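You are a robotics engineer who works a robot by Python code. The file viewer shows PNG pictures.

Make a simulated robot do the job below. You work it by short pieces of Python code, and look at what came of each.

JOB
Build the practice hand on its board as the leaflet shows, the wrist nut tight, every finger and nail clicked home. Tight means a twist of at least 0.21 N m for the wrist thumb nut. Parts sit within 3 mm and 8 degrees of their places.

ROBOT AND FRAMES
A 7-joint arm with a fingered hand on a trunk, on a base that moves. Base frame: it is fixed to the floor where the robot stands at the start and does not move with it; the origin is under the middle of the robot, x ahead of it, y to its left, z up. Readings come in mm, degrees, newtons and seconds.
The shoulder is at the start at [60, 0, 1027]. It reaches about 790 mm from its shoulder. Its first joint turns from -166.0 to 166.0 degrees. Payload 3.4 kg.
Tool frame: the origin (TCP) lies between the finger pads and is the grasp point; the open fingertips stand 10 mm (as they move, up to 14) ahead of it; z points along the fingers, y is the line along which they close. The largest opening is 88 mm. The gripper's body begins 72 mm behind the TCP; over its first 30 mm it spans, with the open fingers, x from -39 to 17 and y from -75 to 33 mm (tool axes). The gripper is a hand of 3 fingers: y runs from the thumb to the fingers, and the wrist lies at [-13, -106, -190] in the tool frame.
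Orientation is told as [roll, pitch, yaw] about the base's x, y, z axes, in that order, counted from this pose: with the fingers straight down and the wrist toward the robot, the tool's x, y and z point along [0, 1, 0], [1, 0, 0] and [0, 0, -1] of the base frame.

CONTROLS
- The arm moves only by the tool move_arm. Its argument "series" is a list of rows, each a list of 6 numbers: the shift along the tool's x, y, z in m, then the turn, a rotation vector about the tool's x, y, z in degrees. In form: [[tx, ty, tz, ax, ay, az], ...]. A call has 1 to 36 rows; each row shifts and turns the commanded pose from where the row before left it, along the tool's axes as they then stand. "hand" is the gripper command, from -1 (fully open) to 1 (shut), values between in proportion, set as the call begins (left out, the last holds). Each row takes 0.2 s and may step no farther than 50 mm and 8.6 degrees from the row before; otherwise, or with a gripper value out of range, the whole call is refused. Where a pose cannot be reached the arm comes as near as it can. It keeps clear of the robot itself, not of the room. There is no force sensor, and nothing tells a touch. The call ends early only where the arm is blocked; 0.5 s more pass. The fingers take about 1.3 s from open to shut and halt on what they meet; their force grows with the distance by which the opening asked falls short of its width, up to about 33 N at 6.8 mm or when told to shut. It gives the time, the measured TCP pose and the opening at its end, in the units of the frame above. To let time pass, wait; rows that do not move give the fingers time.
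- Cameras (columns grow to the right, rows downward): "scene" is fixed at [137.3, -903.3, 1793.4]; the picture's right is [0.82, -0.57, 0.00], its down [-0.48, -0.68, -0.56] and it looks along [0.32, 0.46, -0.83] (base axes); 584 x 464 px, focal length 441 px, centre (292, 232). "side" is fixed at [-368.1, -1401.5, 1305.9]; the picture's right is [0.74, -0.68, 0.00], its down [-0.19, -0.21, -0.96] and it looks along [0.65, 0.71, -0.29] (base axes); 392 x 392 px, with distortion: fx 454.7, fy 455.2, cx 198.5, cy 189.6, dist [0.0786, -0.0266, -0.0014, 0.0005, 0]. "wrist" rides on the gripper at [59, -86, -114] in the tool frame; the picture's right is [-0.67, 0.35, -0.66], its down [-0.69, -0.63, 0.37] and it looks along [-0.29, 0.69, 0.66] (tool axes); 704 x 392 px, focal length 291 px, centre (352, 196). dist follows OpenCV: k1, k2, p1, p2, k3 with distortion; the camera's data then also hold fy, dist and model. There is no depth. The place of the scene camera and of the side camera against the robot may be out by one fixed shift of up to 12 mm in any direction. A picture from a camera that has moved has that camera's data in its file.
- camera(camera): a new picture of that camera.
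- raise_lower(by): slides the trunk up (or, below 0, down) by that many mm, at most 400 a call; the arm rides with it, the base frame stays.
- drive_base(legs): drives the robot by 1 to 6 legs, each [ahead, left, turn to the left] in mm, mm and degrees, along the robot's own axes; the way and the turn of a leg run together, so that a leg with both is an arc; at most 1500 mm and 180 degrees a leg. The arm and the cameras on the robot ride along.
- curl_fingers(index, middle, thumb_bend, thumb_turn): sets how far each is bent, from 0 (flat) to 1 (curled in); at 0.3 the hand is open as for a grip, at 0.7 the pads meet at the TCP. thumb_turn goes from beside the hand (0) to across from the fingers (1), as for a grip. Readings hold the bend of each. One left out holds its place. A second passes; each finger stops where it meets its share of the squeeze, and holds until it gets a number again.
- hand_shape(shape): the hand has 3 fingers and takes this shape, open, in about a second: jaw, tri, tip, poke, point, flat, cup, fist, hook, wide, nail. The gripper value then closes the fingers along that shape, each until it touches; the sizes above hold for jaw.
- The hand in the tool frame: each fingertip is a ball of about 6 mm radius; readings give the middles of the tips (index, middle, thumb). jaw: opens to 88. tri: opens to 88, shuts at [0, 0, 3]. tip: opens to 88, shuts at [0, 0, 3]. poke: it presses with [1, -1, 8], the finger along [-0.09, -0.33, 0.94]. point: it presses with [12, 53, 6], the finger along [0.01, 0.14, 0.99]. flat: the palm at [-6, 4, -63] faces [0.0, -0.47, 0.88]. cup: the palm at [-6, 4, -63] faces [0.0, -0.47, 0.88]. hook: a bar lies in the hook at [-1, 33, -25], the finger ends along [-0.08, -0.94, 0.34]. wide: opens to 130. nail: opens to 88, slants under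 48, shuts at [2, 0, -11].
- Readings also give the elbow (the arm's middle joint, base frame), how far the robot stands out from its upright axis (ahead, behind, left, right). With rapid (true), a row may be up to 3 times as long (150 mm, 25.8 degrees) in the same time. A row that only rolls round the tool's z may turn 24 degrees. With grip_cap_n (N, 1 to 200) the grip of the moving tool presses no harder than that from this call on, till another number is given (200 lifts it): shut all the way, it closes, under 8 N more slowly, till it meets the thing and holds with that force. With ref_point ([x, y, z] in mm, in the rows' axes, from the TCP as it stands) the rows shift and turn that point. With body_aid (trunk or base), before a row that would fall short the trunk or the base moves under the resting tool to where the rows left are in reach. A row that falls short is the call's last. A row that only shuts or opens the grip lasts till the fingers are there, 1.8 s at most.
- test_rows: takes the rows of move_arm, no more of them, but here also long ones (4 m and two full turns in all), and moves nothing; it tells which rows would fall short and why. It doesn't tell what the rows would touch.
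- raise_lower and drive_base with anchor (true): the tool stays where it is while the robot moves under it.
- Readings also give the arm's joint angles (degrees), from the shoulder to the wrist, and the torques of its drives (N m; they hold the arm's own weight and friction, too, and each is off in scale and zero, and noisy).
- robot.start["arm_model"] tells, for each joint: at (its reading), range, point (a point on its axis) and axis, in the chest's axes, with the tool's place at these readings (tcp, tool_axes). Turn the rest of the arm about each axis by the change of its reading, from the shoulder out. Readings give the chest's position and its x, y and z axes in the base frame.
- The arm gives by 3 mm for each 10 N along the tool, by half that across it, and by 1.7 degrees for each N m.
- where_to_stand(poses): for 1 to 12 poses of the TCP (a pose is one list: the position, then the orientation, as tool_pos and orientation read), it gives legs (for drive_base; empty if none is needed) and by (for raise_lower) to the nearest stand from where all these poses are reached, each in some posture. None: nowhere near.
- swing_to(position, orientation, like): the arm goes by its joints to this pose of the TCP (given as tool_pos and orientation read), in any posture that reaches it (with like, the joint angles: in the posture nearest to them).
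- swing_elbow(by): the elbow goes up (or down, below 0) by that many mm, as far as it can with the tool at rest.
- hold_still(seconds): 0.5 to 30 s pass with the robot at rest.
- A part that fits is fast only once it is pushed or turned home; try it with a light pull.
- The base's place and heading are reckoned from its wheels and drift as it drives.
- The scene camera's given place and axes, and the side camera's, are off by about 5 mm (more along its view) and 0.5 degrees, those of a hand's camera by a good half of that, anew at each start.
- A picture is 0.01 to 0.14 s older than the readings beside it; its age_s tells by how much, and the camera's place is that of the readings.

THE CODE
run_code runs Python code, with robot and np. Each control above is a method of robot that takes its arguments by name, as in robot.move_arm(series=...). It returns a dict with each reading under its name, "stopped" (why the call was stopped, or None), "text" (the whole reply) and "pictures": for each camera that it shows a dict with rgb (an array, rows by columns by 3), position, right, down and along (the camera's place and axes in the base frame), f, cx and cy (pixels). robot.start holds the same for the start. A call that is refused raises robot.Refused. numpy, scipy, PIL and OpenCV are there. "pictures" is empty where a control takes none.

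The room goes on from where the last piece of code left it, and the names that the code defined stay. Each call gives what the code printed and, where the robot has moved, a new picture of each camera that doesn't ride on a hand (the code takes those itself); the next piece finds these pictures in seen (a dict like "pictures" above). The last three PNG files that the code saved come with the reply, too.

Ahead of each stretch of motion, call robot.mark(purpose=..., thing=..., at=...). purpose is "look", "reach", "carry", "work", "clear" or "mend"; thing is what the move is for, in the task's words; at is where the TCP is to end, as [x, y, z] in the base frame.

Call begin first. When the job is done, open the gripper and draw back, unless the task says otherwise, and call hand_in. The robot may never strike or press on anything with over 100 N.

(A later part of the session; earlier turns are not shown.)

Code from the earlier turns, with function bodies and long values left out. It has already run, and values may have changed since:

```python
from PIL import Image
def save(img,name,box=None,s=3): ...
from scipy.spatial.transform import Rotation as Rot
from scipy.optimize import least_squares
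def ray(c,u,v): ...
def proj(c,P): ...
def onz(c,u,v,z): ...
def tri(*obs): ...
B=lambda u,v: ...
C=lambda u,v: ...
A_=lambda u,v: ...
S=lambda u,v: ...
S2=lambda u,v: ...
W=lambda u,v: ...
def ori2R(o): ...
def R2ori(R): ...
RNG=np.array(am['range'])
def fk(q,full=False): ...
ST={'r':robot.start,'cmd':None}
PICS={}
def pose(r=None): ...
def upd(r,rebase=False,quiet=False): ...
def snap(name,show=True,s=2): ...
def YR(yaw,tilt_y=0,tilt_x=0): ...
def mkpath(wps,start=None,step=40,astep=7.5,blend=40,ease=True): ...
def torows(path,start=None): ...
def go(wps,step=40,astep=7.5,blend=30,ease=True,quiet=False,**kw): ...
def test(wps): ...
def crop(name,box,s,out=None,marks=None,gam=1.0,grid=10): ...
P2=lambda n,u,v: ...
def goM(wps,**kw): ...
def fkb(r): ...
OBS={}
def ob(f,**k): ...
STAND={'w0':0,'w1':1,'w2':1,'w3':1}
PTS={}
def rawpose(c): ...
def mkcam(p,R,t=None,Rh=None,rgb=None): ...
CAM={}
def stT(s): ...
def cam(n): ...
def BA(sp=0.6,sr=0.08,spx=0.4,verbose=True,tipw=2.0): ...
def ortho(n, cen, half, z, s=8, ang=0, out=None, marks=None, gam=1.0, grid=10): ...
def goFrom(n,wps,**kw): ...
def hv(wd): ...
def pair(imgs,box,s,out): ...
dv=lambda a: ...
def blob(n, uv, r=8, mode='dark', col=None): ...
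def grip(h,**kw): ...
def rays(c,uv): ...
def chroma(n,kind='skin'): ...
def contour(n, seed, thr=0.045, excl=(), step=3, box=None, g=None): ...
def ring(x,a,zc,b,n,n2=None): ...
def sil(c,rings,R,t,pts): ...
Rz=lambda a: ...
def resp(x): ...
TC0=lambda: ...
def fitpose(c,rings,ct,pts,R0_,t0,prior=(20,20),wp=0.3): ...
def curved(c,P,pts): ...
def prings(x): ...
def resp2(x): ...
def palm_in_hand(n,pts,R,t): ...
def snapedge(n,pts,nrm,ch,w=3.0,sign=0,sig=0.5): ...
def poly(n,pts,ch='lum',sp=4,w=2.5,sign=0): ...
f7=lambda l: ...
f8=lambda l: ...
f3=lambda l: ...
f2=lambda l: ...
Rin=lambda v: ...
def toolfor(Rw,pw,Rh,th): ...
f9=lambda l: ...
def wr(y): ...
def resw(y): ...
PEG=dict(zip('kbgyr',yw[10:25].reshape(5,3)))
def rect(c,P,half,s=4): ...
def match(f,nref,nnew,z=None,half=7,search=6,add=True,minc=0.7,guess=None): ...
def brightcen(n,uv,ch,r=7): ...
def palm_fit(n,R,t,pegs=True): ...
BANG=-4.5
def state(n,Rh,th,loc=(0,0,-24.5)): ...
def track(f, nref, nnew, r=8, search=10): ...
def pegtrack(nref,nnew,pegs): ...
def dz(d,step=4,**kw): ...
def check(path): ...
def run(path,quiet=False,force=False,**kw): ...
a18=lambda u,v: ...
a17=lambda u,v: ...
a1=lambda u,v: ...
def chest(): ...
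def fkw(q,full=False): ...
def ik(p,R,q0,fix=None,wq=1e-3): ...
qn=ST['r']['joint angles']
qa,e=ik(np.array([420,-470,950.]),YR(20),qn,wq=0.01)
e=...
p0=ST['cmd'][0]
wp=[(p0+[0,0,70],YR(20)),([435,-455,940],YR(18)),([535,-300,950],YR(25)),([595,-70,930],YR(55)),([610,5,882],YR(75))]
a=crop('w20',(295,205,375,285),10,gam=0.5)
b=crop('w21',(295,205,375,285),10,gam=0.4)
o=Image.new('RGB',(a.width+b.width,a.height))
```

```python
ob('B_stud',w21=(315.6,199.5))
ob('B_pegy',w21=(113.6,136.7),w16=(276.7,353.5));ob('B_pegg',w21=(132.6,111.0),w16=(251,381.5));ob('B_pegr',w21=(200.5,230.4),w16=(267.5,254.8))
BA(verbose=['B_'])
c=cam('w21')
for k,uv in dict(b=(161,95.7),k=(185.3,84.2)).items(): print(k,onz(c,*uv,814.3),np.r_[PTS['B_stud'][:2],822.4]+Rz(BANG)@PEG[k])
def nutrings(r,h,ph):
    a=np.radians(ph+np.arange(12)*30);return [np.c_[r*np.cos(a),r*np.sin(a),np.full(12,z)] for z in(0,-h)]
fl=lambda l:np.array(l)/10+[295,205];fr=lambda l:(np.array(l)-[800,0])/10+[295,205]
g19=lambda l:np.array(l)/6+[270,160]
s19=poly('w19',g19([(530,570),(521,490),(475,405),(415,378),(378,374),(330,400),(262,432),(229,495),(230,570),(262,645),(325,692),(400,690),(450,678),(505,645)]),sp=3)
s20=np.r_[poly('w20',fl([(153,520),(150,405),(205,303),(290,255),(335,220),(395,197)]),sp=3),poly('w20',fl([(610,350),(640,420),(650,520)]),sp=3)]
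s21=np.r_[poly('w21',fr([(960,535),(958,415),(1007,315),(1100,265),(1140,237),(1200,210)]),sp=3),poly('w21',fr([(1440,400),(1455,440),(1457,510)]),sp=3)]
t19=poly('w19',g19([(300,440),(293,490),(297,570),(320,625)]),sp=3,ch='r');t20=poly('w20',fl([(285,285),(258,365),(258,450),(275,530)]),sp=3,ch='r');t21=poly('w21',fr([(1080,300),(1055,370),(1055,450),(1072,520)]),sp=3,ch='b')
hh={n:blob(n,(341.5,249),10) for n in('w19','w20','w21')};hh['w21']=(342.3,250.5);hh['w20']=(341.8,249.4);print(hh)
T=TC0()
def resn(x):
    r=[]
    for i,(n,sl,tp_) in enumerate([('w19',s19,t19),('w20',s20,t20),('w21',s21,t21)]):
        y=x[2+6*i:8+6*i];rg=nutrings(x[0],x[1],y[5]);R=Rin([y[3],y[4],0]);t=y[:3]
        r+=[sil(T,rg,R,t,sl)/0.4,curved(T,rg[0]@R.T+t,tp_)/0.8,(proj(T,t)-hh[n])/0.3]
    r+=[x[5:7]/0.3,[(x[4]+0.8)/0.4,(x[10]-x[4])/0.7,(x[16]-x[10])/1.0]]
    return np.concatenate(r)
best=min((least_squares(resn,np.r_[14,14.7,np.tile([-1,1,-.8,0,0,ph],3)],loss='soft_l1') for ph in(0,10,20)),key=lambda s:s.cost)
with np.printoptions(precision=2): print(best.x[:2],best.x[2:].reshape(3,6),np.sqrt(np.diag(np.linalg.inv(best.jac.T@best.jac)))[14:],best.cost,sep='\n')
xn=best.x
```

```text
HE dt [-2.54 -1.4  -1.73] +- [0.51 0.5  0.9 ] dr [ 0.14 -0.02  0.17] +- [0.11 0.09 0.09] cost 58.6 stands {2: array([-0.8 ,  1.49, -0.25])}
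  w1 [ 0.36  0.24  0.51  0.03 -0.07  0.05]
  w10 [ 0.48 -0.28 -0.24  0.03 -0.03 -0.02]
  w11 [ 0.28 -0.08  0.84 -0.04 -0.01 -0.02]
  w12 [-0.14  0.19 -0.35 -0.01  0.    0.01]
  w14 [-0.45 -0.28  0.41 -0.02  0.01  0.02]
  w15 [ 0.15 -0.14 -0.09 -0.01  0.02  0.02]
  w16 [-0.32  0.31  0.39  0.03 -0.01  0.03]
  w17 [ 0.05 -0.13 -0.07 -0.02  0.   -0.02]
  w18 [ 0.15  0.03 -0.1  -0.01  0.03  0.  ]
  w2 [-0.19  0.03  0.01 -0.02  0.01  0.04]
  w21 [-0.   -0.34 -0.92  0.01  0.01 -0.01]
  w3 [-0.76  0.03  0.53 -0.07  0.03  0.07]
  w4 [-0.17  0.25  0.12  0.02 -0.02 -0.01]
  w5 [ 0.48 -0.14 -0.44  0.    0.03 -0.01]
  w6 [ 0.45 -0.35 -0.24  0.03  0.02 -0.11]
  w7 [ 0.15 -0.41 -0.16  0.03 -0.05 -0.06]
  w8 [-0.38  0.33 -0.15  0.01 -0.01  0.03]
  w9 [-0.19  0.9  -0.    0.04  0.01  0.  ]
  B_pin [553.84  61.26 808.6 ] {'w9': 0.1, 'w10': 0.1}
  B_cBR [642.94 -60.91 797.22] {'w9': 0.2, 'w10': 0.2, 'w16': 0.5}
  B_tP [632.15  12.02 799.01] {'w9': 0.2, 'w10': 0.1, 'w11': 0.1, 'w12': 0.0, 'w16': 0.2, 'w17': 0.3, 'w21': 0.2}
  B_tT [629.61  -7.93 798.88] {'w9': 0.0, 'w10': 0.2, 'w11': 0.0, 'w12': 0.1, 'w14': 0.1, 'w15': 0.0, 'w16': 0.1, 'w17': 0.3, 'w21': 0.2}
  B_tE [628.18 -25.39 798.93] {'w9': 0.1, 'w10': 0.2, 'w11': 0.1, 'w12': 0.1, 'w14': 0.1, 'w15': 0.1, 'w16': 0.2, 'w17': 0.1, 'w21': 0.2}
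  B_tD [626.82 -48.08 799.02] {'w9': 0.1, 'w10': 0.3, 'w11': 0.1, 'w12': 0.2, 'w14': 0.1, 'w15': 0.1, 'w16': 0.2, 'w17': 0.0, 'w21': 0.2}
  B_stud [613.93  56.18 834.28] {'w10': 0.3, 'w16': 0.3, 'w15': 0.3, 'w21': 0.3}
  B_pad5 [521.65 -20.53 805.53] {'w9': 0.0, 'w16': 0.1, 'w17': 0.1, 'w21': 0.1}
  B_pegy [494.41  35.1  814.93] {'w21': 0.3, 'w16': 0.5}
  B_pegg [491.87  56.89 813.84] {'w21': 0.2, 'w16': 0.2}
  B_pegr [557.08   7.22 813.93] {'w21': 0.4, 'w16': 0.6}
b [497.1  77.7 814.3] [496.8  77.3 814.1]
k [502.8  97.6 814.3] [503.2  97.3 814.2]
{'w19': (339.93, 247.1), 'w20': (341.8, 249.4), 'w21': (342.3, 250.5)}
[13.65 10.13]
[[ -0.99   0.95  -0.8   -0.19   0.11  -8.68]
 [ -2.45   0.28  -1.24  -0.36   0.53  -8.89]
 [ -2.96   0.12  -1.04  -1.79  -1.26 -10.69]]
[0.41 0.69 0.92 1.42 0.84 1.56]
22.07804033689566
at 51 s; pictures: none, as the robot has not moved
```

```python
Rn=Rin([-1.0,-0.7,0]);tn=xn[14:17].copy();nb=tn+Rn@np.array([0,0,-14.7]);print(nb)
STUD=PTS['B_stud'].copy()
def nutpose(yaw,zb,xy=None):
    R=YR(yaw)@np.diag([1,-1,-1.])@Rn.T;return np.r_[STUD[:2] if xy is None else xy,zb]-R@nb,R
robot.mark(purpose='carry',thing='wrist thumb nut',at=nutpose(115,836.5)[0].tolist())
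goFrom('w21',[nutpose(110,850),nutpose(115,837)],step=20,blend=14)
c=snap('w22');STAND['w22']=2
for f in ['B_pegy','B_pegg','B_pegr']: match(f,'w21','w22',half=6)
match('B_pad5','w21','w22',half=9)
```

```text
[-3.1  0.4 13.7]
t 52.3 pos [610.7, 54.9, 853.9] ori [0.8, 1.0, 115.3] w 18.2 stop None | cmd [611.3  54.8 850.7] [  0.7   1.  115. ]
   q [-152.1, -73.5, -106.1, 74.8, -33.1, 71.9, -81.7] tq [-0.57, 10.21, 5.29, -2.32, 0.31, 0.0, -0.02] chest [122.7, -128.9, 1025.0]
   B_pegy w22 c 0.96 d [1. 1.]
   B_pegg w22 c 0.82 d [3.2 0.2]
   B_pegr w22 c 0.92 d [1.3 1.5]
   B_pad5 w22 c 0.97 d [0.1 0.9]
at 52 s; pictures: scene, side, w22.png
```

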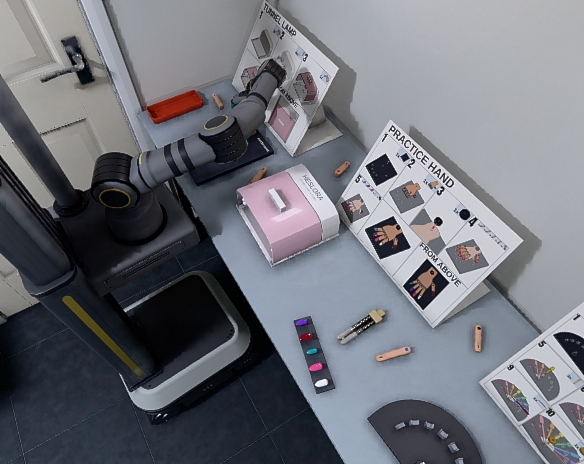

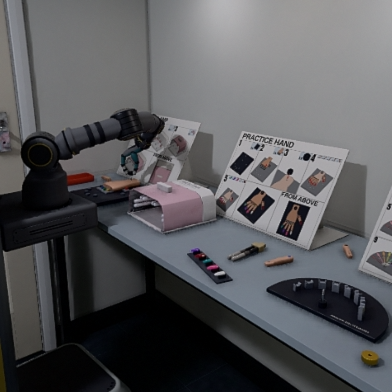

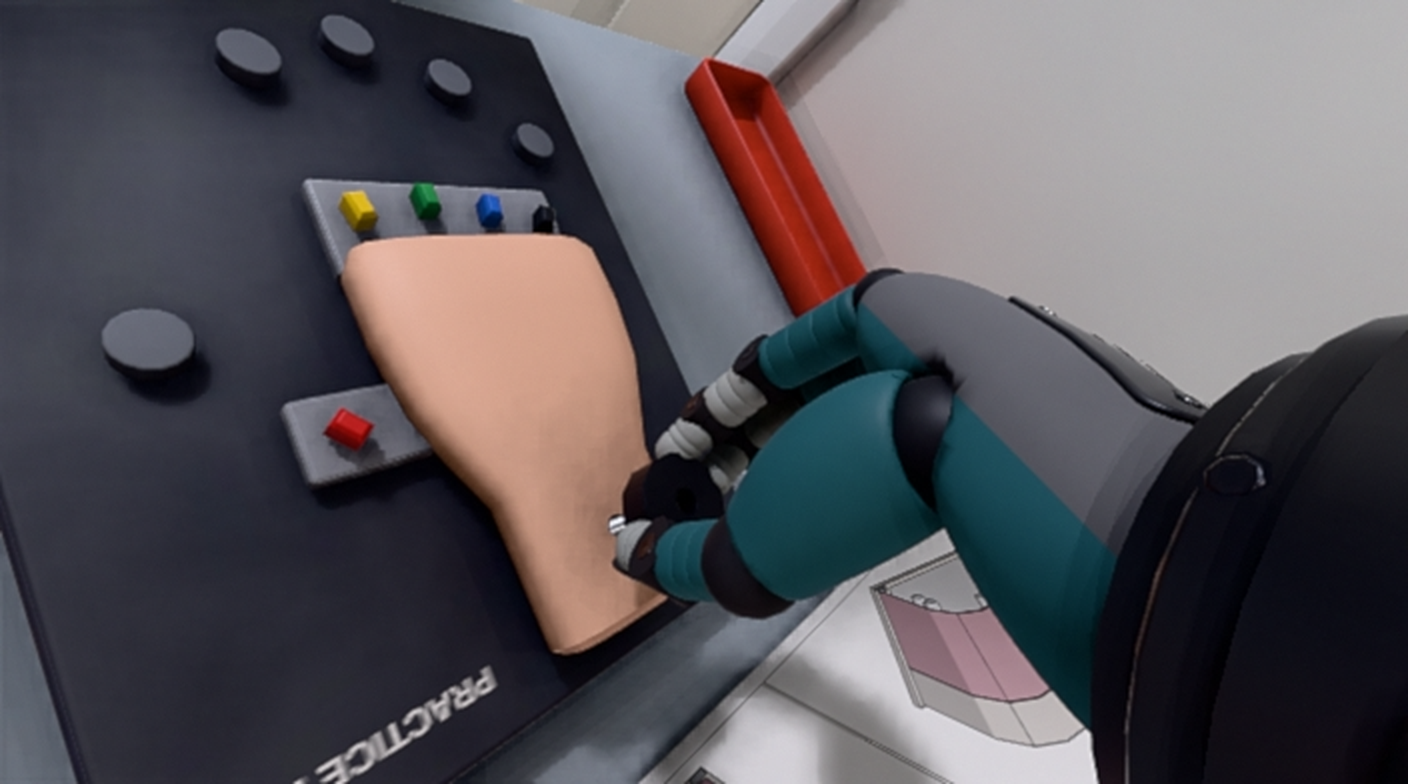

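```python
def disc(n,P,r,w=4.0,mask=None):
    c=cam(n);a=np.asarray(PICS[n]['rgb']).astype(float).sum(-1);P=np.array(P,float);t=np.linspace(0,2*np.pi,36,endpoint=False);e=np.c_[np.cos(t),np.sin(t),0*t]
    for it in range(3):
        q=proj(c,P+r*e);tg=np.roll(q,-1,0)-np.roll(q,1,0);nn=np.c_[-tg[:,1],tg[:,0]];nn/=np.linalg.norm(nn,axis=1)[:,None]
        if ((q-q.mean(0))*nn).sum()<0: nn=-nn
        ok=(q[:,0]>3)&(q[:,0]<701)&(q[:,1]>3)&(q[:,1]<389)
        if ok.sum()<30: return None
        o=snapedge(n,q[ok],nn[ok],a,w if it==0 else 2,-1);o=o[~np.isnan(o[:,0])]
        if len(o)<18: return None
        Q=np.array([onz(c,*p,P[2]) for p in o])
        s=least_squares(lambda x:np.linalg.norm(Q[:,:2]-x[:2],axis=1)-x[2],np.r_[P[:2],r],loss='soft_l1',f_scale=0.2);P[:2]=s.x[:2];r=s.x[2]
    return tuple(np.round(proj(c,P),2)),round(float(r),2),round(float(np.median(np.abs(s.fun))),2)
for f in ['B_pegy','B_pegg','B_pegr']: OBS[f].pop('w22')
PADR={}
for k,lst in {1:dict(w21=(139.5,38),w22=(267,70.5)),2:dict(w21=(67.5,24),w22=(224.5,38.5)),3:dict(w22=(174,19)),4:dict(w22=(124,27),w9=(239.3,337.8)),5:dict(w9=(201,228.5),w16=(308.3,280.2),w17=(116.5,213),w21=(99,253),w22=(74,170))}.items():
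    for n,uv in lst.items():
        d=disc(n,onz(cam(n),*uv,805),7.2);print(k,n,d,onz(cam(n),*d[0],805) if d else None)
        if d: ob(f'B_pad{k}',**{n:d[0]})
for k in 'PT': match('B_t'+k,'w21','w22')
BA(verbose=['B_'])
c=cam('w22');h=blob('w22',(342.3,250.5),7);print('nut hole px',h)
print('nut bottom',c['tp']+c['tR']@nb,'stud',PTS['B_stud'])
crop('w22',(295,205,375,285),10,'a.png',gam=0.4,marks=[proj(c,PTS['B_stud']+[0,0,-z]) for z in(0,6,11.5)]+[proj(T,r@Rin([*xn[17:19],0]).T+tn) for r in nutrings(xn[0],xn[1],xn[19])])
```

```text
1 w21 ((np.float64(140.36), np.float64(37.71)), 7.8, 0.1) [463.4 118.9 805. ]
1 w22 ((np.float64(267.91), np.float64(69.99)), 7.79, 0.11) [463.7 119.3 805. ]
2 w21 ((np.float64(68.29), np.float64(23.96)), 7.77, 0.08) [436.5  94.1 805. ]
2 w22 ((np.float64(225.16), np.float64(38.52)), 7.81, 0.11) [436.9  94.5 805. ]
3 w22 ((np.float64(174.12), np.float64(17.38)), 7.76, 0.09) [424.1  63.2 805. ]
4 w22 ((np.float64(124.81), np.float64(25.53)), 7.67, 0.07) [436.2  30.4 805. ]
4 w9 ((np.float64(239.74), np.float64(338.06)), 7.66, 0.09) [435.2  29.4 805. ]
5 w9 ((np.float64(201.64), np.float64(228.57)), 7.72, 0.08) [521.2 -21.1 805. ]
5 w16 ((np.float64(308.97), np.float64(280.28)), 7.67, 0.08) [521.2 -21.4 805. ]
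5 w17 ((np.float64(117.09), np.float64(213.4)), 7.72, 0.07) [521.5 -20.9 805. ]
5 w21 ((np.float64(99.98), np.float64(252.8)), 7.77, 0.04) [521.5 -20.8 805. ]
5 w22 ((np.float64(74.94), np.float64(169.36)), 7.65, 0.04) [521.7 -20.  805. ]
   B_tP w22 c 0.99 d [0.2 1. ]
   B_tT w22 c 0.99 d [0.2 1. ]
HE dt [-2.39 -1.69 -1.87] +- [0.46 0.45 0.89] dr [ 0.15 -0.    0.21] +- [0.11 0.08 0.09] cost 60.4 stands {2: array([-0.59,  1.67, -0.24])}
  w1 [ 0.34  0.25  0.52  0.03 -0.07  0.05]
  w10 [ 0.44 -0.22 -0.28  0.03 -0.03 -0.02]
  w11 [ 0.25 -0.04  0.81 -0.04 -0.01 -0.02]
  w12 [-0.17  0.22 -0.39 -0.01  0.    0.01]
  w14 [-0.48 -0.26  0.37 -0.02  0.01  0.02]
  w15 [ 0.12 -0.12 -0.13 -0.    0.02  0.02]
  w16 [-0.3   0.38  0.41  0.03 -0.02  0.03]
  w17 [ 0.08 -0.22 -0.07 -0.02  0.   -0.01]
  w18 [ 0.15  0.03 -0.1  -0.01  0.03  0.  ]
  w2 [-0.13 -0.    0.03 -0.02  0.01  0.04]
  w21 [ 0.22 -0.03 -0.82 -0.   -0.02 -0.  ]
  w22 [-0.1  -0.52  0.21  0.    0.03 -0.03]
  w3 [-0.76  0.07  0.53 -0.07  0.03  0.07]
  w4 [-0.16  0.23  0.1   0.02 -0.03 -0.01]
  w5 [ 0.46 -0.15 -0.43  0.01  0.03 -0.01]
  w6 [ 0.44 -0.37 -0.26  0.03  0.02 -0.11]
  w7 [ 0.14 -0.43 -0.17  0.03 -0.05 -0.06]
  w8 [-0.39  0.37 -0.15  0.01 -0.01  0.03]
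  w9 [-0.23  1.   -0.13  0.04  0.01 -0.  ]
  B_pin [554.21  61.69 808.67] {'w9': 0.2, 'w10': 0.2}
  B_cBR [643.28 -60.54 797.32] {'w9': 0.2, 'w10': 0.2, 'w16': 0.5}
  B_tP [632.5   12.43 799.09] {'w9': 0.2, 'w10': 0.1, 'w11': 0.1, 'w12': 0.0, 'w16': 0.2, 'w17': 0.3, 'w21': 0.2, 'w22': 0.0}
  B_tT [629.95  -7.49 799.01] {'w9': 0.0, 'w10': 0.2, 'w11': 0.1, 'w12': 0.1, 'w14': 0.1, 'w15': 0.1, 'w16': 0.1, 'w17': 0.4, 'w21': 0.1, 'w22': 0.2}
  B_tE [628.52 -25.01 799.01] {'w9': 0.1, 'w10': 0.2, 'w11': 0.1, 'w12': 0.1, 'w14': 0.1, 'w15': 0.1, 'w16': 0.2, 'w17': 0.1, 'w21': 0.2}
  B_tD [627.14 -47.72 799.1 ] {'w9': 0.1, 'w10': 0.3, 'w11': 0.1, 'w12': 0.2, 'w14': 0.0, 'w15': 0.1, 'w16': 0.2, 'w17': 0.0, 'w21': 0.1}
  B_stud [614.27  56.64 834.35] {'w10': 0.4, 'w16': 0.3, 'w15': 0.2, 'w21': 0.2}
  B_pad5 [521.66 -20.55 805.54] {'w9': 0.1, 'w16': 0.2, 'w17': 0.1, 'w21': 0.2, 'w22': 0.1}
  B_pegy [494.6   35.57 814.93] {'w21': 0.4, 'w16': 0.5}
  B_pegg [492.08  57.39 813.85] {'w21': 0.1, 'w16': 0.1}
  B_pegr [557.33   7.65 813.94] {'w21': 0.4, 'w16': 0.6}
  B_pad1 [463.89 118.7  805.8 ] {'w21': 0.1, 'w22': 0.1}
  B_pad2 [437.07  93.98 805.78] {'w21': 0.1, 'w22': 0.1}
  B_pad4 [435.83  30.02 805.29] {'w22': 0.1, 'w9': 0.2}
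nut hole px (343.41, 250.44)
nut bottom [613.8  56.9 840.9] stud [614.3  56.6 834.4]
at 52 s; pictures: a.png
```

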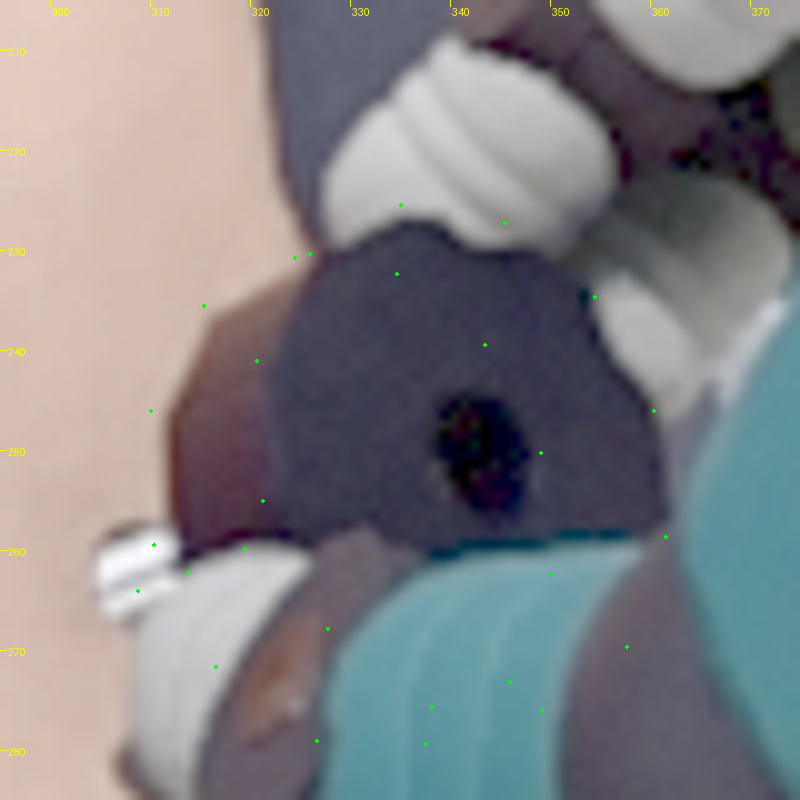

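```python
T=TC0();c19=cam('w19');ztop=(c19['tR'].T@(PTS['nut0']-c19['tp']))[2]-0.2
tn=onz(T,343.2,250.5,ztop);nb=tn+Rn@np.array([0,0,-14.7]);STUD=PTS['B_stud'].copy();print(tn,nb,cam('w22')['tp']+cam('w22')['tR']@nb,STUD)
robot.mark(purpose='work',thing='wrist thumb nut onto the stud',at=nutpose(115,826)[0].tolist())
goFrom('w22',[nutpose(115,836),nutpose(115,831)],step=3,blend=1.5)
def reg(n,ref,stand=2,text='PTED',pads=(1,2,3,4,5),show=False):
    c=snap(n,show=show);STAND[n]=stand
    for k in text: match('B_t'+k,ref if ref in OBS['B_t'+k] else 'w21',n)
    for k in pads:
        f=f'B_pad{k}'
        if f in PTS:
            d=disc(n,PTS[f],7.7)
            if d and abs(d[1]-7.7)<0.25 and d[2]<0.2: ob(f,**{n:d[0]})
    return c
def resect(n,sp=0.8,sr=0.1,pre='B_'):
    p,R=rawpose(PICS[n]);Rz_,t=stT(STAND[n]);p=Rz_@p+t;R=Rz_@R
    fs=[f for f in OBS if n in OBS[f] and f in PTS];X=np.array([PTS[f] for f in fs]);U=np.array([OBS[f][n] for f in fs])
    mk=lambda x:mkcam(p+x[:3],Rot.from_rotvec(np.radians(x[3:])).as_matrix()@R,rgb=PICS[n]['rgb'])
    s=least_squares(lambda x:np.r_[(proj(mk(x),X)-U).ravel()/0.25,x[:3]/sp,x[3:]/sr],np.zeros(6),loss='soft_l1',f_scale=2)
    CAM[n]=mk(s.x)
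    with np.printoptions(precision=2): print(n,'resect',s.x,{f:round(float(e),1) for f,e in zip(fs,np.linalg.norm(proj(CAM[n],X)-U,axis=1))})
    return CAM[n]
reg('w23','w22',text='PT');c=resect('w23')
h=blob('w23',(343.3,250.5),7);print(h,'nut bottom',c['tp']+c['tR']@nb)
crop('w23',(295,205,375,285),10,'a.png',gam=0.4)
```

```text
[-3.6  0.5 -1. ] [-3.8  0.7 13.7] [614.3  57.5 840.8] [614.3  56.6 834.4]
t 53.5 pos [613.3, 53.6, 846.0] ori [0.6, 1.0, 115.3] w 18.2 stop None | cmd [611.2  54.7 844.8] [  0.7   1.  115. ]
   q [-152.5, -74.4, -106.7, 74.4, -33.6, 71.2, -82.0] tq [-0.85, 8.75, 3.85, -1.75, -0.03, -0.08, -0.04] chest [122.4, -129.2, 1025.1]
   B_tP w23 c 1.0 d [1.2 0.5]
   B_tT w23 c 0.99 d [1.2 0.4]
w23 resect [-1.14 -0.43 -0.08  0.02  0.06 -0.02] {'B_tP': 0.0, 'B_tT': 0.1, 'B_pad5': 0.1, 'B_pad1': 0.1, 'B_pad2': 0.1}
(343.79, 250.38) nut bottom [615.5  57.2 832.2]
at 54 s; pictures: scene, side, a.png
```

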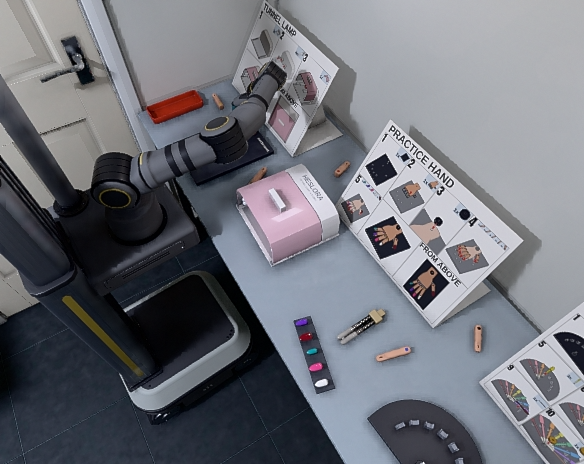

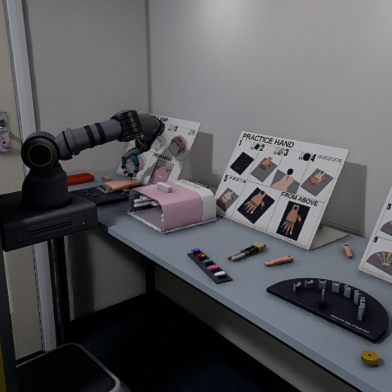

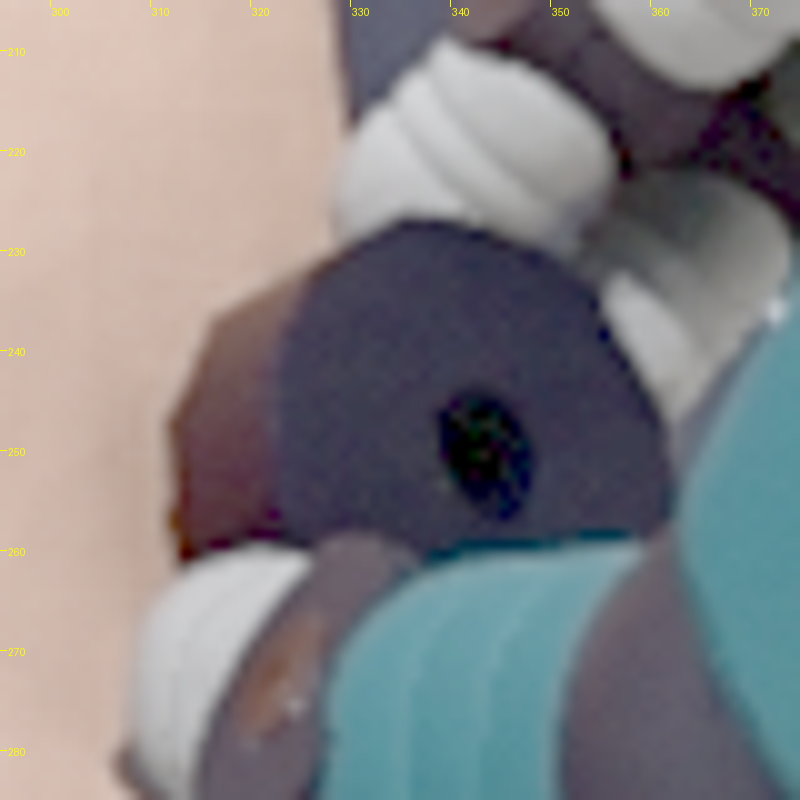

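```python
def turn(y0,y1,z0,z1,xy0,xy1=None,step=7.5,**kw):
    n=int(np.ceil(abs(y1-y0)/step))+1;xy1=xy0 if xy1 is None else xy1
    w=np.r_[0.5,np.ones(n-2),0.5];s=np.cumsum(w)/w.sum()
    path=[nutpose(y0+(y1-y0)*t,z0+(z1-z0)*t,np.array(xy0)+(np.array(xy1)-xy0)*min(1,3*t)) for t in s]
    return run(path,**kw)
robot.mark(purpose='work',thing='screw the wrist thumb nut down',at=nutpose(25,830)[0].tolist())
turn(115,25,831,830,STUD[:2],STUD[:2]+[-0.8,-0.4])
reg('w24','w21',show=True);c=resect('w24')
h=blob('w24',(343.5,250.5),7);print(h,'nut bottom',c['tp']+c['tR']@nb)
crop('w24',(295,205,375,285),10,'a.png',gam=0.4)
```

```text
t 56.9 pos [611.7, 59.5, 842.7] ori [0.5, 0.8, 25.7] w 18.5 stop None | cmd [611.5  59.3 843.8] [ 0.7  1.  25. ]
   q [-164.2, -31.7, -138.5, 114.9, -77.1, 13.8, 61.5] tq [-0.8, 8.22, 2.16, -4.01, -0.07, -0.17, 0.0] chest [121.2, -129.3, 1026.1]
   B_tP w24 c 0.99 d [-0.2 -0.4]
   B_tT w24 c 0.99 d [-0.1 -0.6]
   B_tE w24 c 0.99 d [-0.2 -0.8]
w24 resect [ 0.34  0.41 -0.4   0.02 -0.    0.01] {'B_tP': 0.1, 'B_tT': 0.0, 'B_tE': 0.1}
(345.29, 250.6) nut bottom [614.   57.9 828.6]
at 57 s; pictures: scene, side, w24.png, a.png
```

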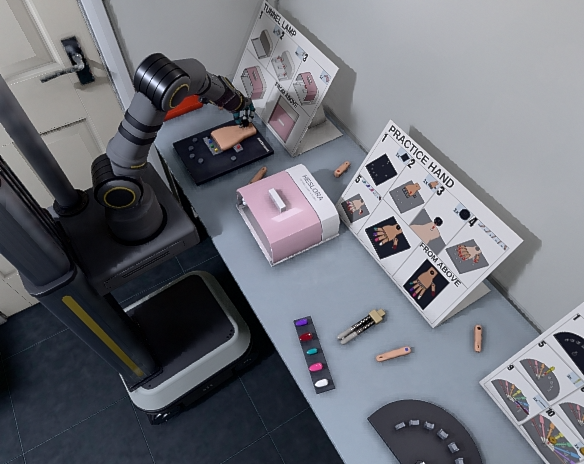

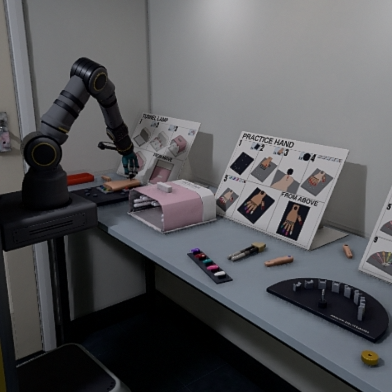

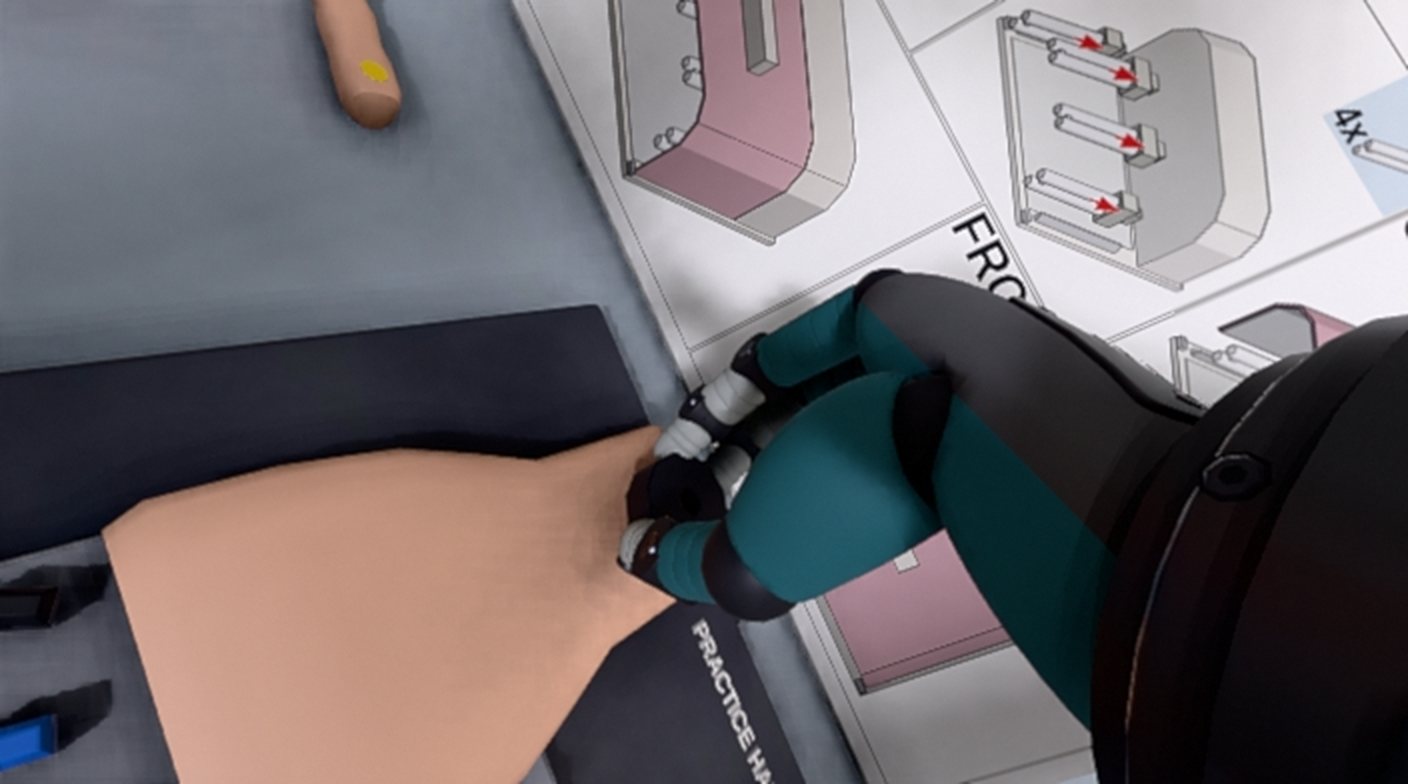

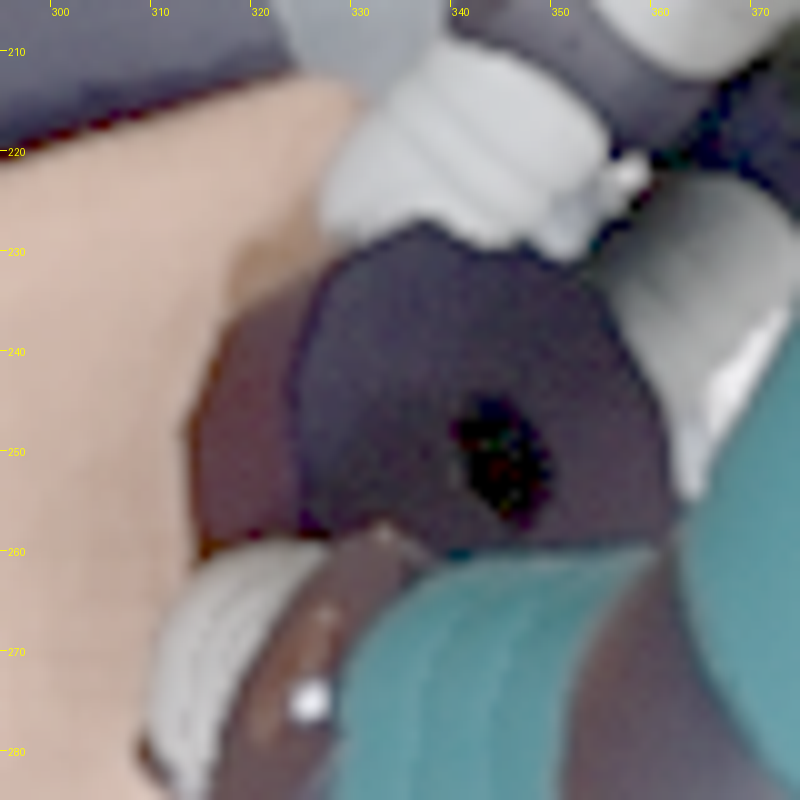

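```python
print(ST['r']['text'])
xy=STUD[:2]+[-0.6,-0.6]
for ye in(-20,-35,-50,-65):
    print(ye,check([nutpose(y,828,xy) for y in np.arange(25,ye-1,-7.5)[1:]]))
```

```text
time_s: 56.9
tool_pos: [611.7, 59.5, 842.7]
orientation: [0.5, 0.8, 25.7]
width: 18.5
shape: jaw
bend: [0.64, 0.62, 0.6, 1.0]
fingertips: [[5.1, 13.8, 2.2], [-9.9, 14.5, 3.0], [1.0, -17.0, 2.1]]
joint angles: [-164.2, -31.7, -138.5, 114.9, -77.1, 13.8, 61.5]
joint torques: [-0.8, 8.22, 2.16, -4.01, -0.07, -0.17, 0.0]
elbow: [341.1, -151.4, 1234.5]
joints allow a turn about the tool's z of: [70.0, 0.0]
trunk travel left (down, up): [-500.0, 90.0]
robot x, y, heading: [122.9, -129.7, 0.1]
stands out: [541.0, 279.0, 274.0, 275.0]
chest position: [121.2, -129.3, 1026.1]
chest axes: [[1.0, 0.0035, 0.0001], [-0.0035, 1.0, -0.0008], [-0.0002, 0.0008, 1.0]]
-20 (True, 'every row is in reach\nfingertips at the last pose, as now bent (base frame): [[628.0, 60.0, 836.0], [625.0, 45.0, 836.0], [598.0, 65.0, 838.0]]')
-35 (True, 'every row is in reach\nfingertips at the last pose, as now bent (base frame): [[628.0, 56.0, 836.0], [622.0, 42.0, 836.0], [601.0, 69.0, 838.0]]')
-50 (True, 'every row is in reach\nfingertips at the last pose, as now bent (base frame): [[628.0, 52.0, 836.0], [618.0, 41.0, 836.0], [605.0, 71.0, 838.0]]')
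-65 (False, 'would fall short: row 11, 12 (row 11: joint 1, 2 at its end (1 is at the shoulder); short by 1.0 mm and 5.0 degrees; another posture of the arm reaches the last pose; with body_aid the robot looks for a place from which the rows are in reach)\nfingertips at the last pose, as now bent (base frame): [[626.0, 48.0, 836.0], [614.0, 40.0, 836.0], [609.0, 73.0, 838.0]]')
at 57 s; pictures: scene, side
```

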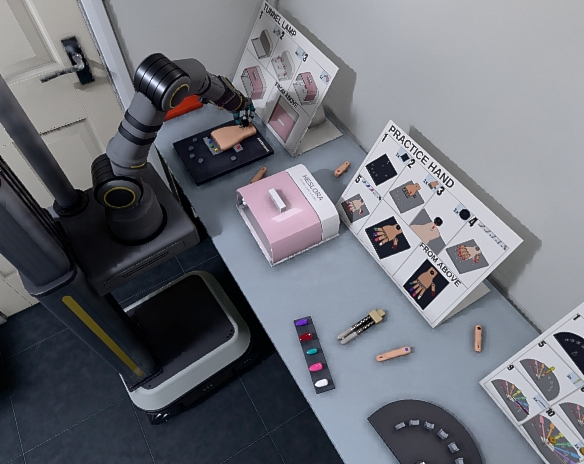

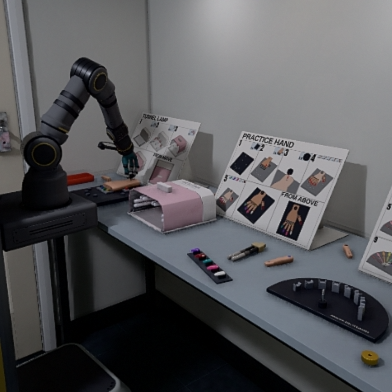

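```python
turn(25,-35,830,827,STUD[:2]+[-0.8,-0.4],xy)
reg('w25','w21',show=True);c=resect('w25')
h=blob('w25',(345,250.5),7);print(h,'nut bottom',c['tp']+c['tR']@nb)
crop('w25',(295,205,375,285),10,'a.png',gam=0.4)
```

```text
t 59.0 pos [616.7, 58.8, 838.0] ori [0.7, 0.7, -34.6] w 19.1 stop None | cmd [615.4  59.3 840.8] [  0.7   1.  -35. ]
   q [-164.0, -58.8, -112.8, 102.5, -96.4, 78.8, 119.9] tq [-2.09, 8.21, 6.02, -2.12, 0.15, -0.05, 0.0] chest [123.1, -130.3, 1026.5]
  no match B_tP w25 0.51
  no match B_tT w25 0.17
  no match B_tE w25 0.23
  no match B_tD w25 0.16
Traceback (most recent call last):
  File "code60", line 3, in <module>
    reg('w25','w21',show=True);c=resect('w25')
                                 ~~~~~~^^^^^^^
  File "code57", line 19, in resect
    s=least_squares(lambda x:np.r_[(proj(mk(x),X)-U).ravel()/0.25,x[:3]/sp,x[3:]/sr],np.zeros(6),loss='soft_l1',f_scale=2)
  File "code57", line 19, in <lambda>
    s=least_squares(lambda x:np.r_[(proj(mk(x),X)-U).ravel()/0.25,x[:3]/sp,x[3:]/sr],np.zeros(6),loss='soft_l1',f_scale=2)
                                    ~~~~^^^^^^^^^
  File "code3", line 12, in proj
    P=np.asarray(P,float); q=P-c['position']
                             ~^~~~~~~~~~~~~~
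ValueError: operands could not be broadcast together with shapes (0,) (3,)
at 59 s; pictures: scene, side, w25.png
```

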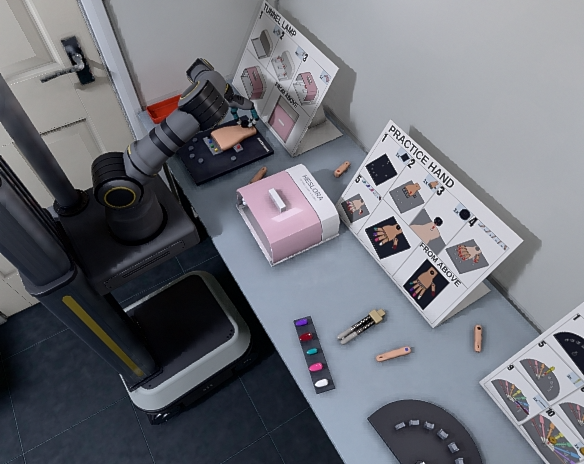

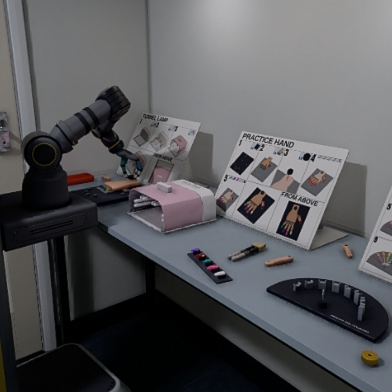

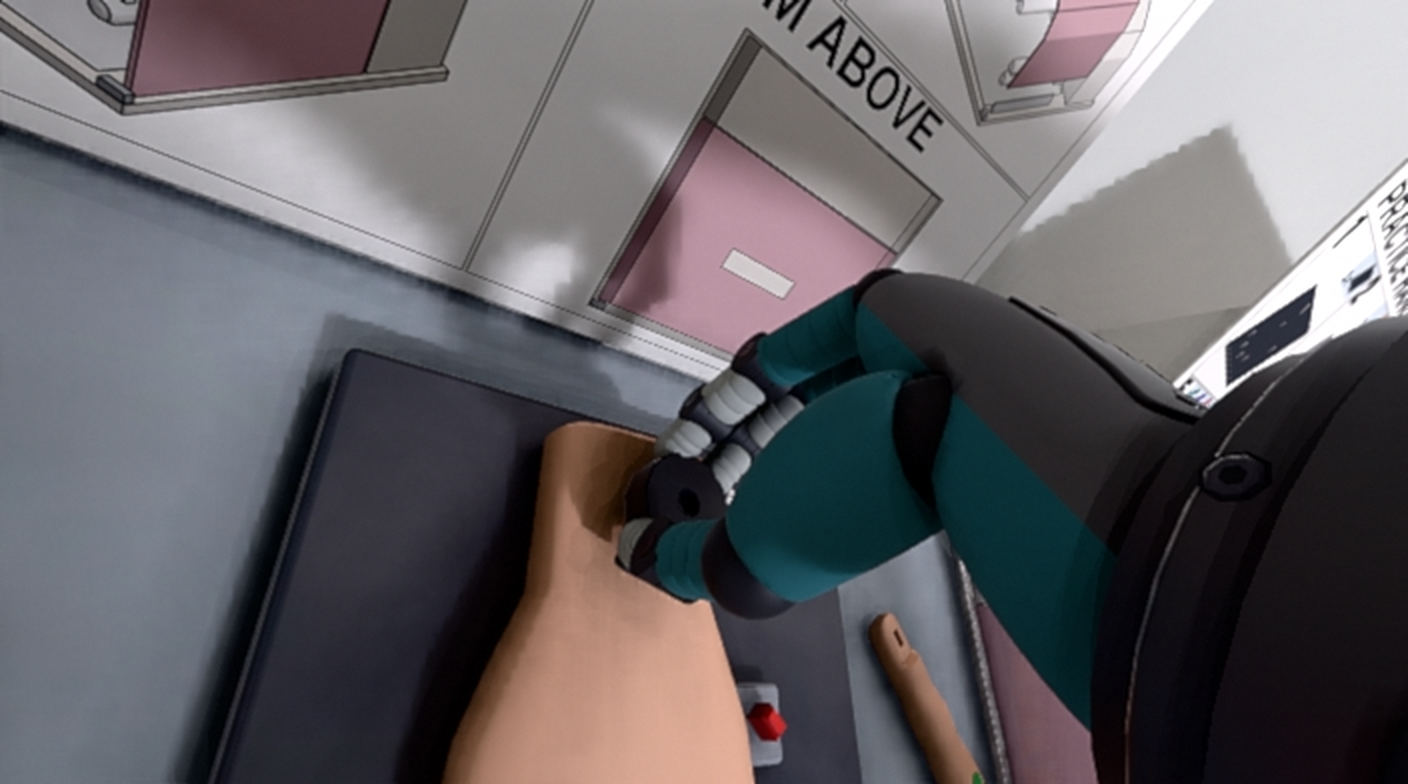

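```python
def axis_z(n,uv,xy):
    o,d=ray(cam(n),*uv);t=((np.array(xy)-o[:2])@d[:2])/(d[:2]@d[:2]);return o+t*d
match('green_slot0','w16','w25',half=5);ob('lfL1',w25=(294.3,152.6))
c=resect('w25')
h=blob('w25',(344.5,251),7);print(h,'nut bottom',c['tp']+c['tR']@nb,'top on axis',axis_z('w25',h,STUD[:2]))
for n,uv in dict(w22=(343.3,250.5),w23=(343.8,250.4),w24=(345.3,250.8)).items(): print(n,axis_z(n,uv,STUD[:2]))
crop('w25',(250,130,420,380),5,'a.png',gam=0.5,marks=[proj(c,PTS[f]) for f in('B_pegr','lfL1')])
a=crop(seen['side'],(95,155,155,205),12,gam=0.6);b=crop(seen['scene'],(215,100,275,150),12,gam=0.7)
o=Image.new('RGB',(a.width+b.width,b.height));o.paste(a,(0,0));o.paste(b,(a.width,0));o.save('b.png')
print(ST['r']['text'])
```

```text
green_slot0 w25 c 0.98 d [-0.6  1.1]
w25 resect [-0.1   0.45  0.01 -0.17  0.11  0.29] {'green_slot0': 0.4, 'lfL1': 0.4}
(344.69, 251.31) nut bottom [615.4  57.  824.5] top on axis [614.7  56.8 840. ]
w22 [614.2  56.6 856.5]
w23 [615.5  56.4 848.2]
w24 [614.4  57.3 844.2]
time_s: 59.0
tool_pos: [616.7, 58.8, 838.0]
orientation: [0.7, 0.7, -34.6]
width: 19.1
shape: jaw
bend: [0.64, 0.62, 0.59, 1.0]
fingertips: [[5.1, 13.8, 2.2], [-8.5, 15.0, 3.6], [1.0, -17.0, 2.1]]
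joint angles: [-164.0, -58.8, -112.8, 102.5, -96.4, 78.8, 119.9]
joint torques: [-2.09, 8.21, 6.02, -2.12, 0.15, -0.05, 0.0]
elbow: [411.5, -163.9, 1148.8]
joints allow a turn about the tool's z of: [10.0, -170.0]
trunk travel left (down, up): [-500.0, 90.0]
robot x, y, heading: [122.9, -129.7, 0.1]
stands out: [532.0, 279.0, 311.0, 275.0]
chest position: [123.1, -130.3, 1026.5]
chest axes: [[1.0, 0.0035, -0.0004], [-0.0035, 1.0, -0.0006], [0.0004, 0.0006, 1.0]]
at 59 s; pictures: a.png, b.png
```

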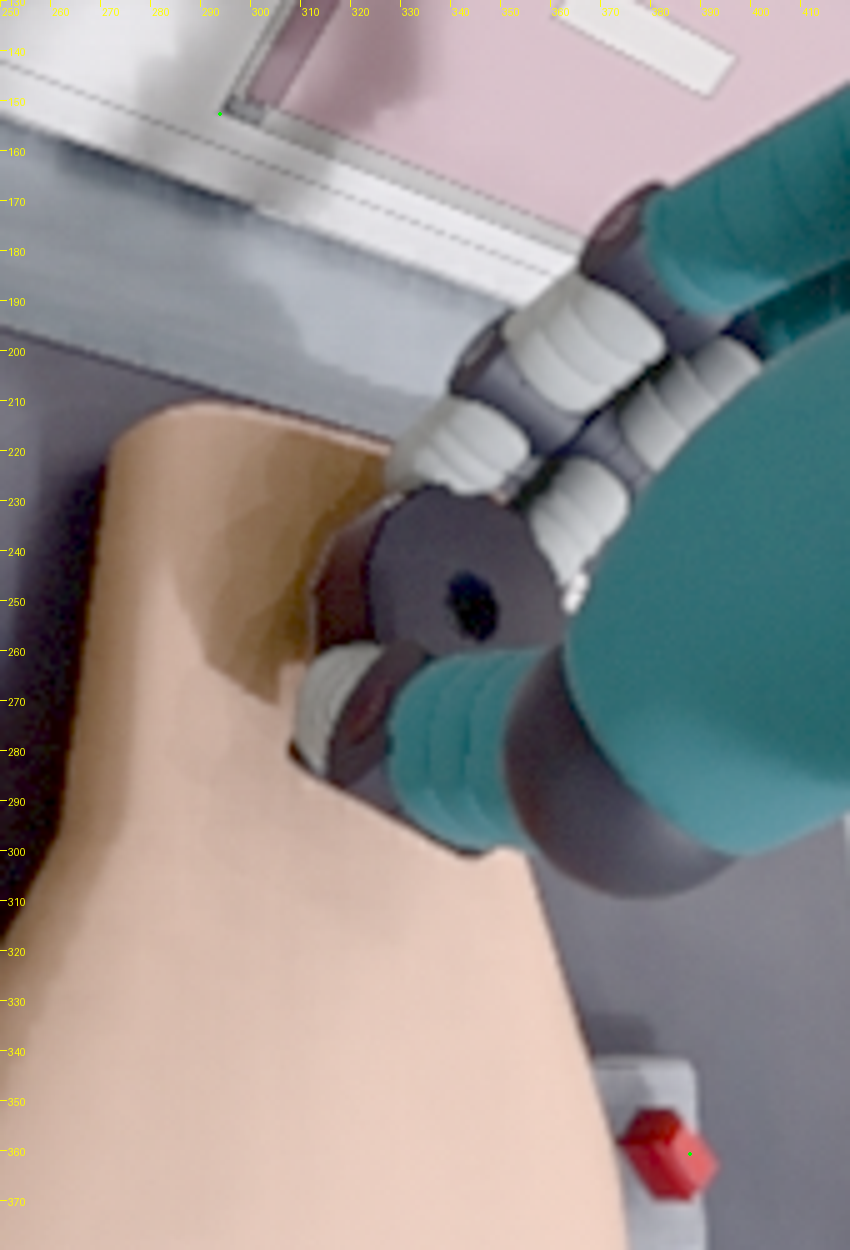

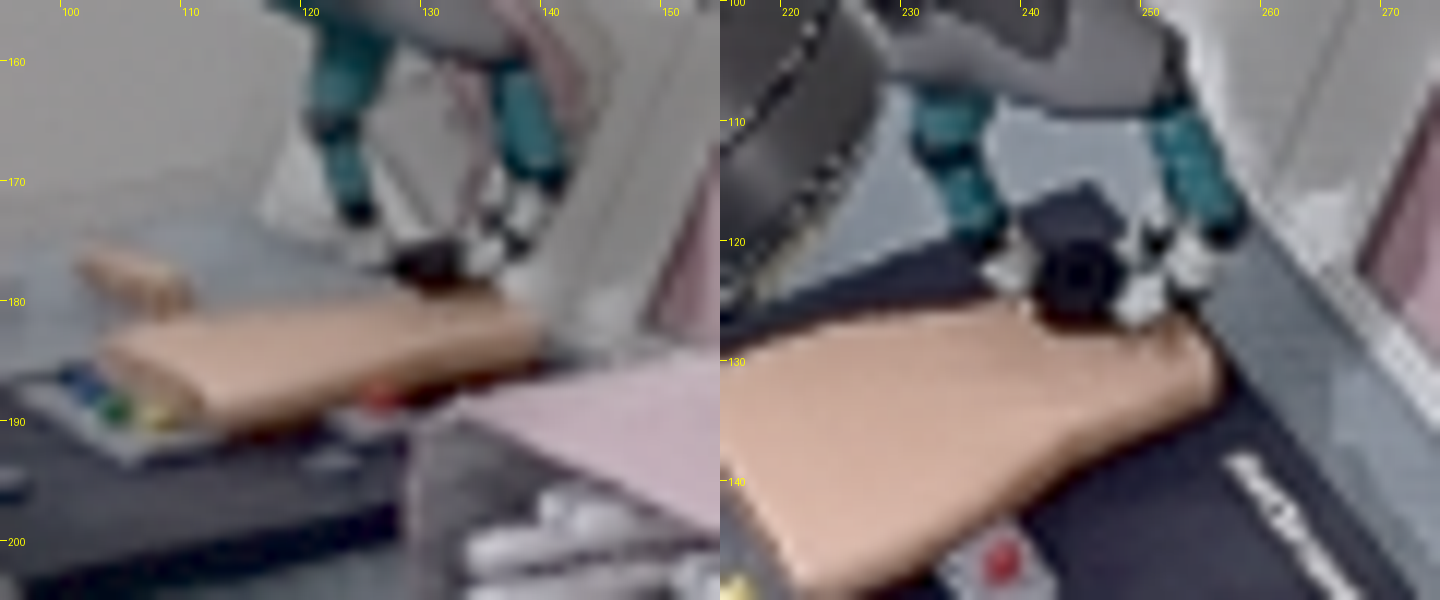

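```python
LOG=[]
_upd=upd
def upd(r,rebase=False,quiet=False):
    LOG.append({k:v for k,v in r.items() if k not in('pictures',)});return _upd(r,rebase,quiet)
robot.mark(purpose='work',thing='screw the wrist thumb nut down',at=[612,55,838])
Rn=np.diag([1,-1,-1.]);nb=np.array([-2.4,0.4,13.7])
path=[nutpose(y,824.5) for y in np.linspace(-35,125,21)[1:]]
print(check(path))
grip(hv(42))
run(path)
reg('w26','w22',text='PT',show=True);c=resect('w26')
h=blob('w26',proj(c,np.r_[STUD[:2],839.5]),8);print(h,'top on axis',axis_z('w26',h,STUD[:2]),'tcp',c['tp'])
crop('w26',(290,200,380,290),10,'a.png',gam=0.4)
```

```text
(True, 'every row is in reach\nfingertips at the last pose, as now bent (base frame): [[601.0, 63.0, 833.0], [611.0, 72.0, 833.0], [622.0, 41.0, 834.0]]')
t 60.4 pos [613.8, 60.1, 839.1] ori [0.8, 0.9, -34.4] w 41.6 stop None | cmd [615.4  59.3 840.8] [  0.7   1.  -35. ]
   q [-164.1, -58.8, -112.8, 102.6, -96.3, 78.7, 119.9] tq [-0.17, 9.05, 4.74, -2.95, -0.41, 0.2, -0.02] chest [122.6, -130.0, 1026.5]
   tips [[6.0, 27.4, 4.9], [-9.8, 27.0, 2.9], [-0.7, -28.5, 1.3]] bend [0.5, 0.5, 0.5, 1.0]
t 65.0 pos [613.4, 55.7, 836.5] ori [-0.2, -0.2, 125.3] w 42.1 stop None | cmd [612.5  54.9 838.2] [  0.   0. 125.]
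   q [-156.8, -75.7, -109.2, 67.8, -31.0, 77.6, -93.3] tq [-0.62, 11.41, 4.91, -2.35, 0.46, 0.05, 0.01] chest [122.6, -128.4, 1023.5]
   B_tP w26 c 0.98 d [1.  0.9]
   B_tT w26 c 0.98 d [1.  0.8]
w26 resect [-0.92 -0.75 -0.48  0.04  0.06 -0.01] {'B_tP': 0.1, 'B_tT': 0.1, 'B_pad5': 0.1, 'B_pad1': 0.1, 'B_pad2': 0.1}
(344.33, 245.42) top on axis [614.1  56.6 841.2] tcp [613.5  55.8 836.4]
at 65 s; pictures: scene, side, w26.png, a.png
```

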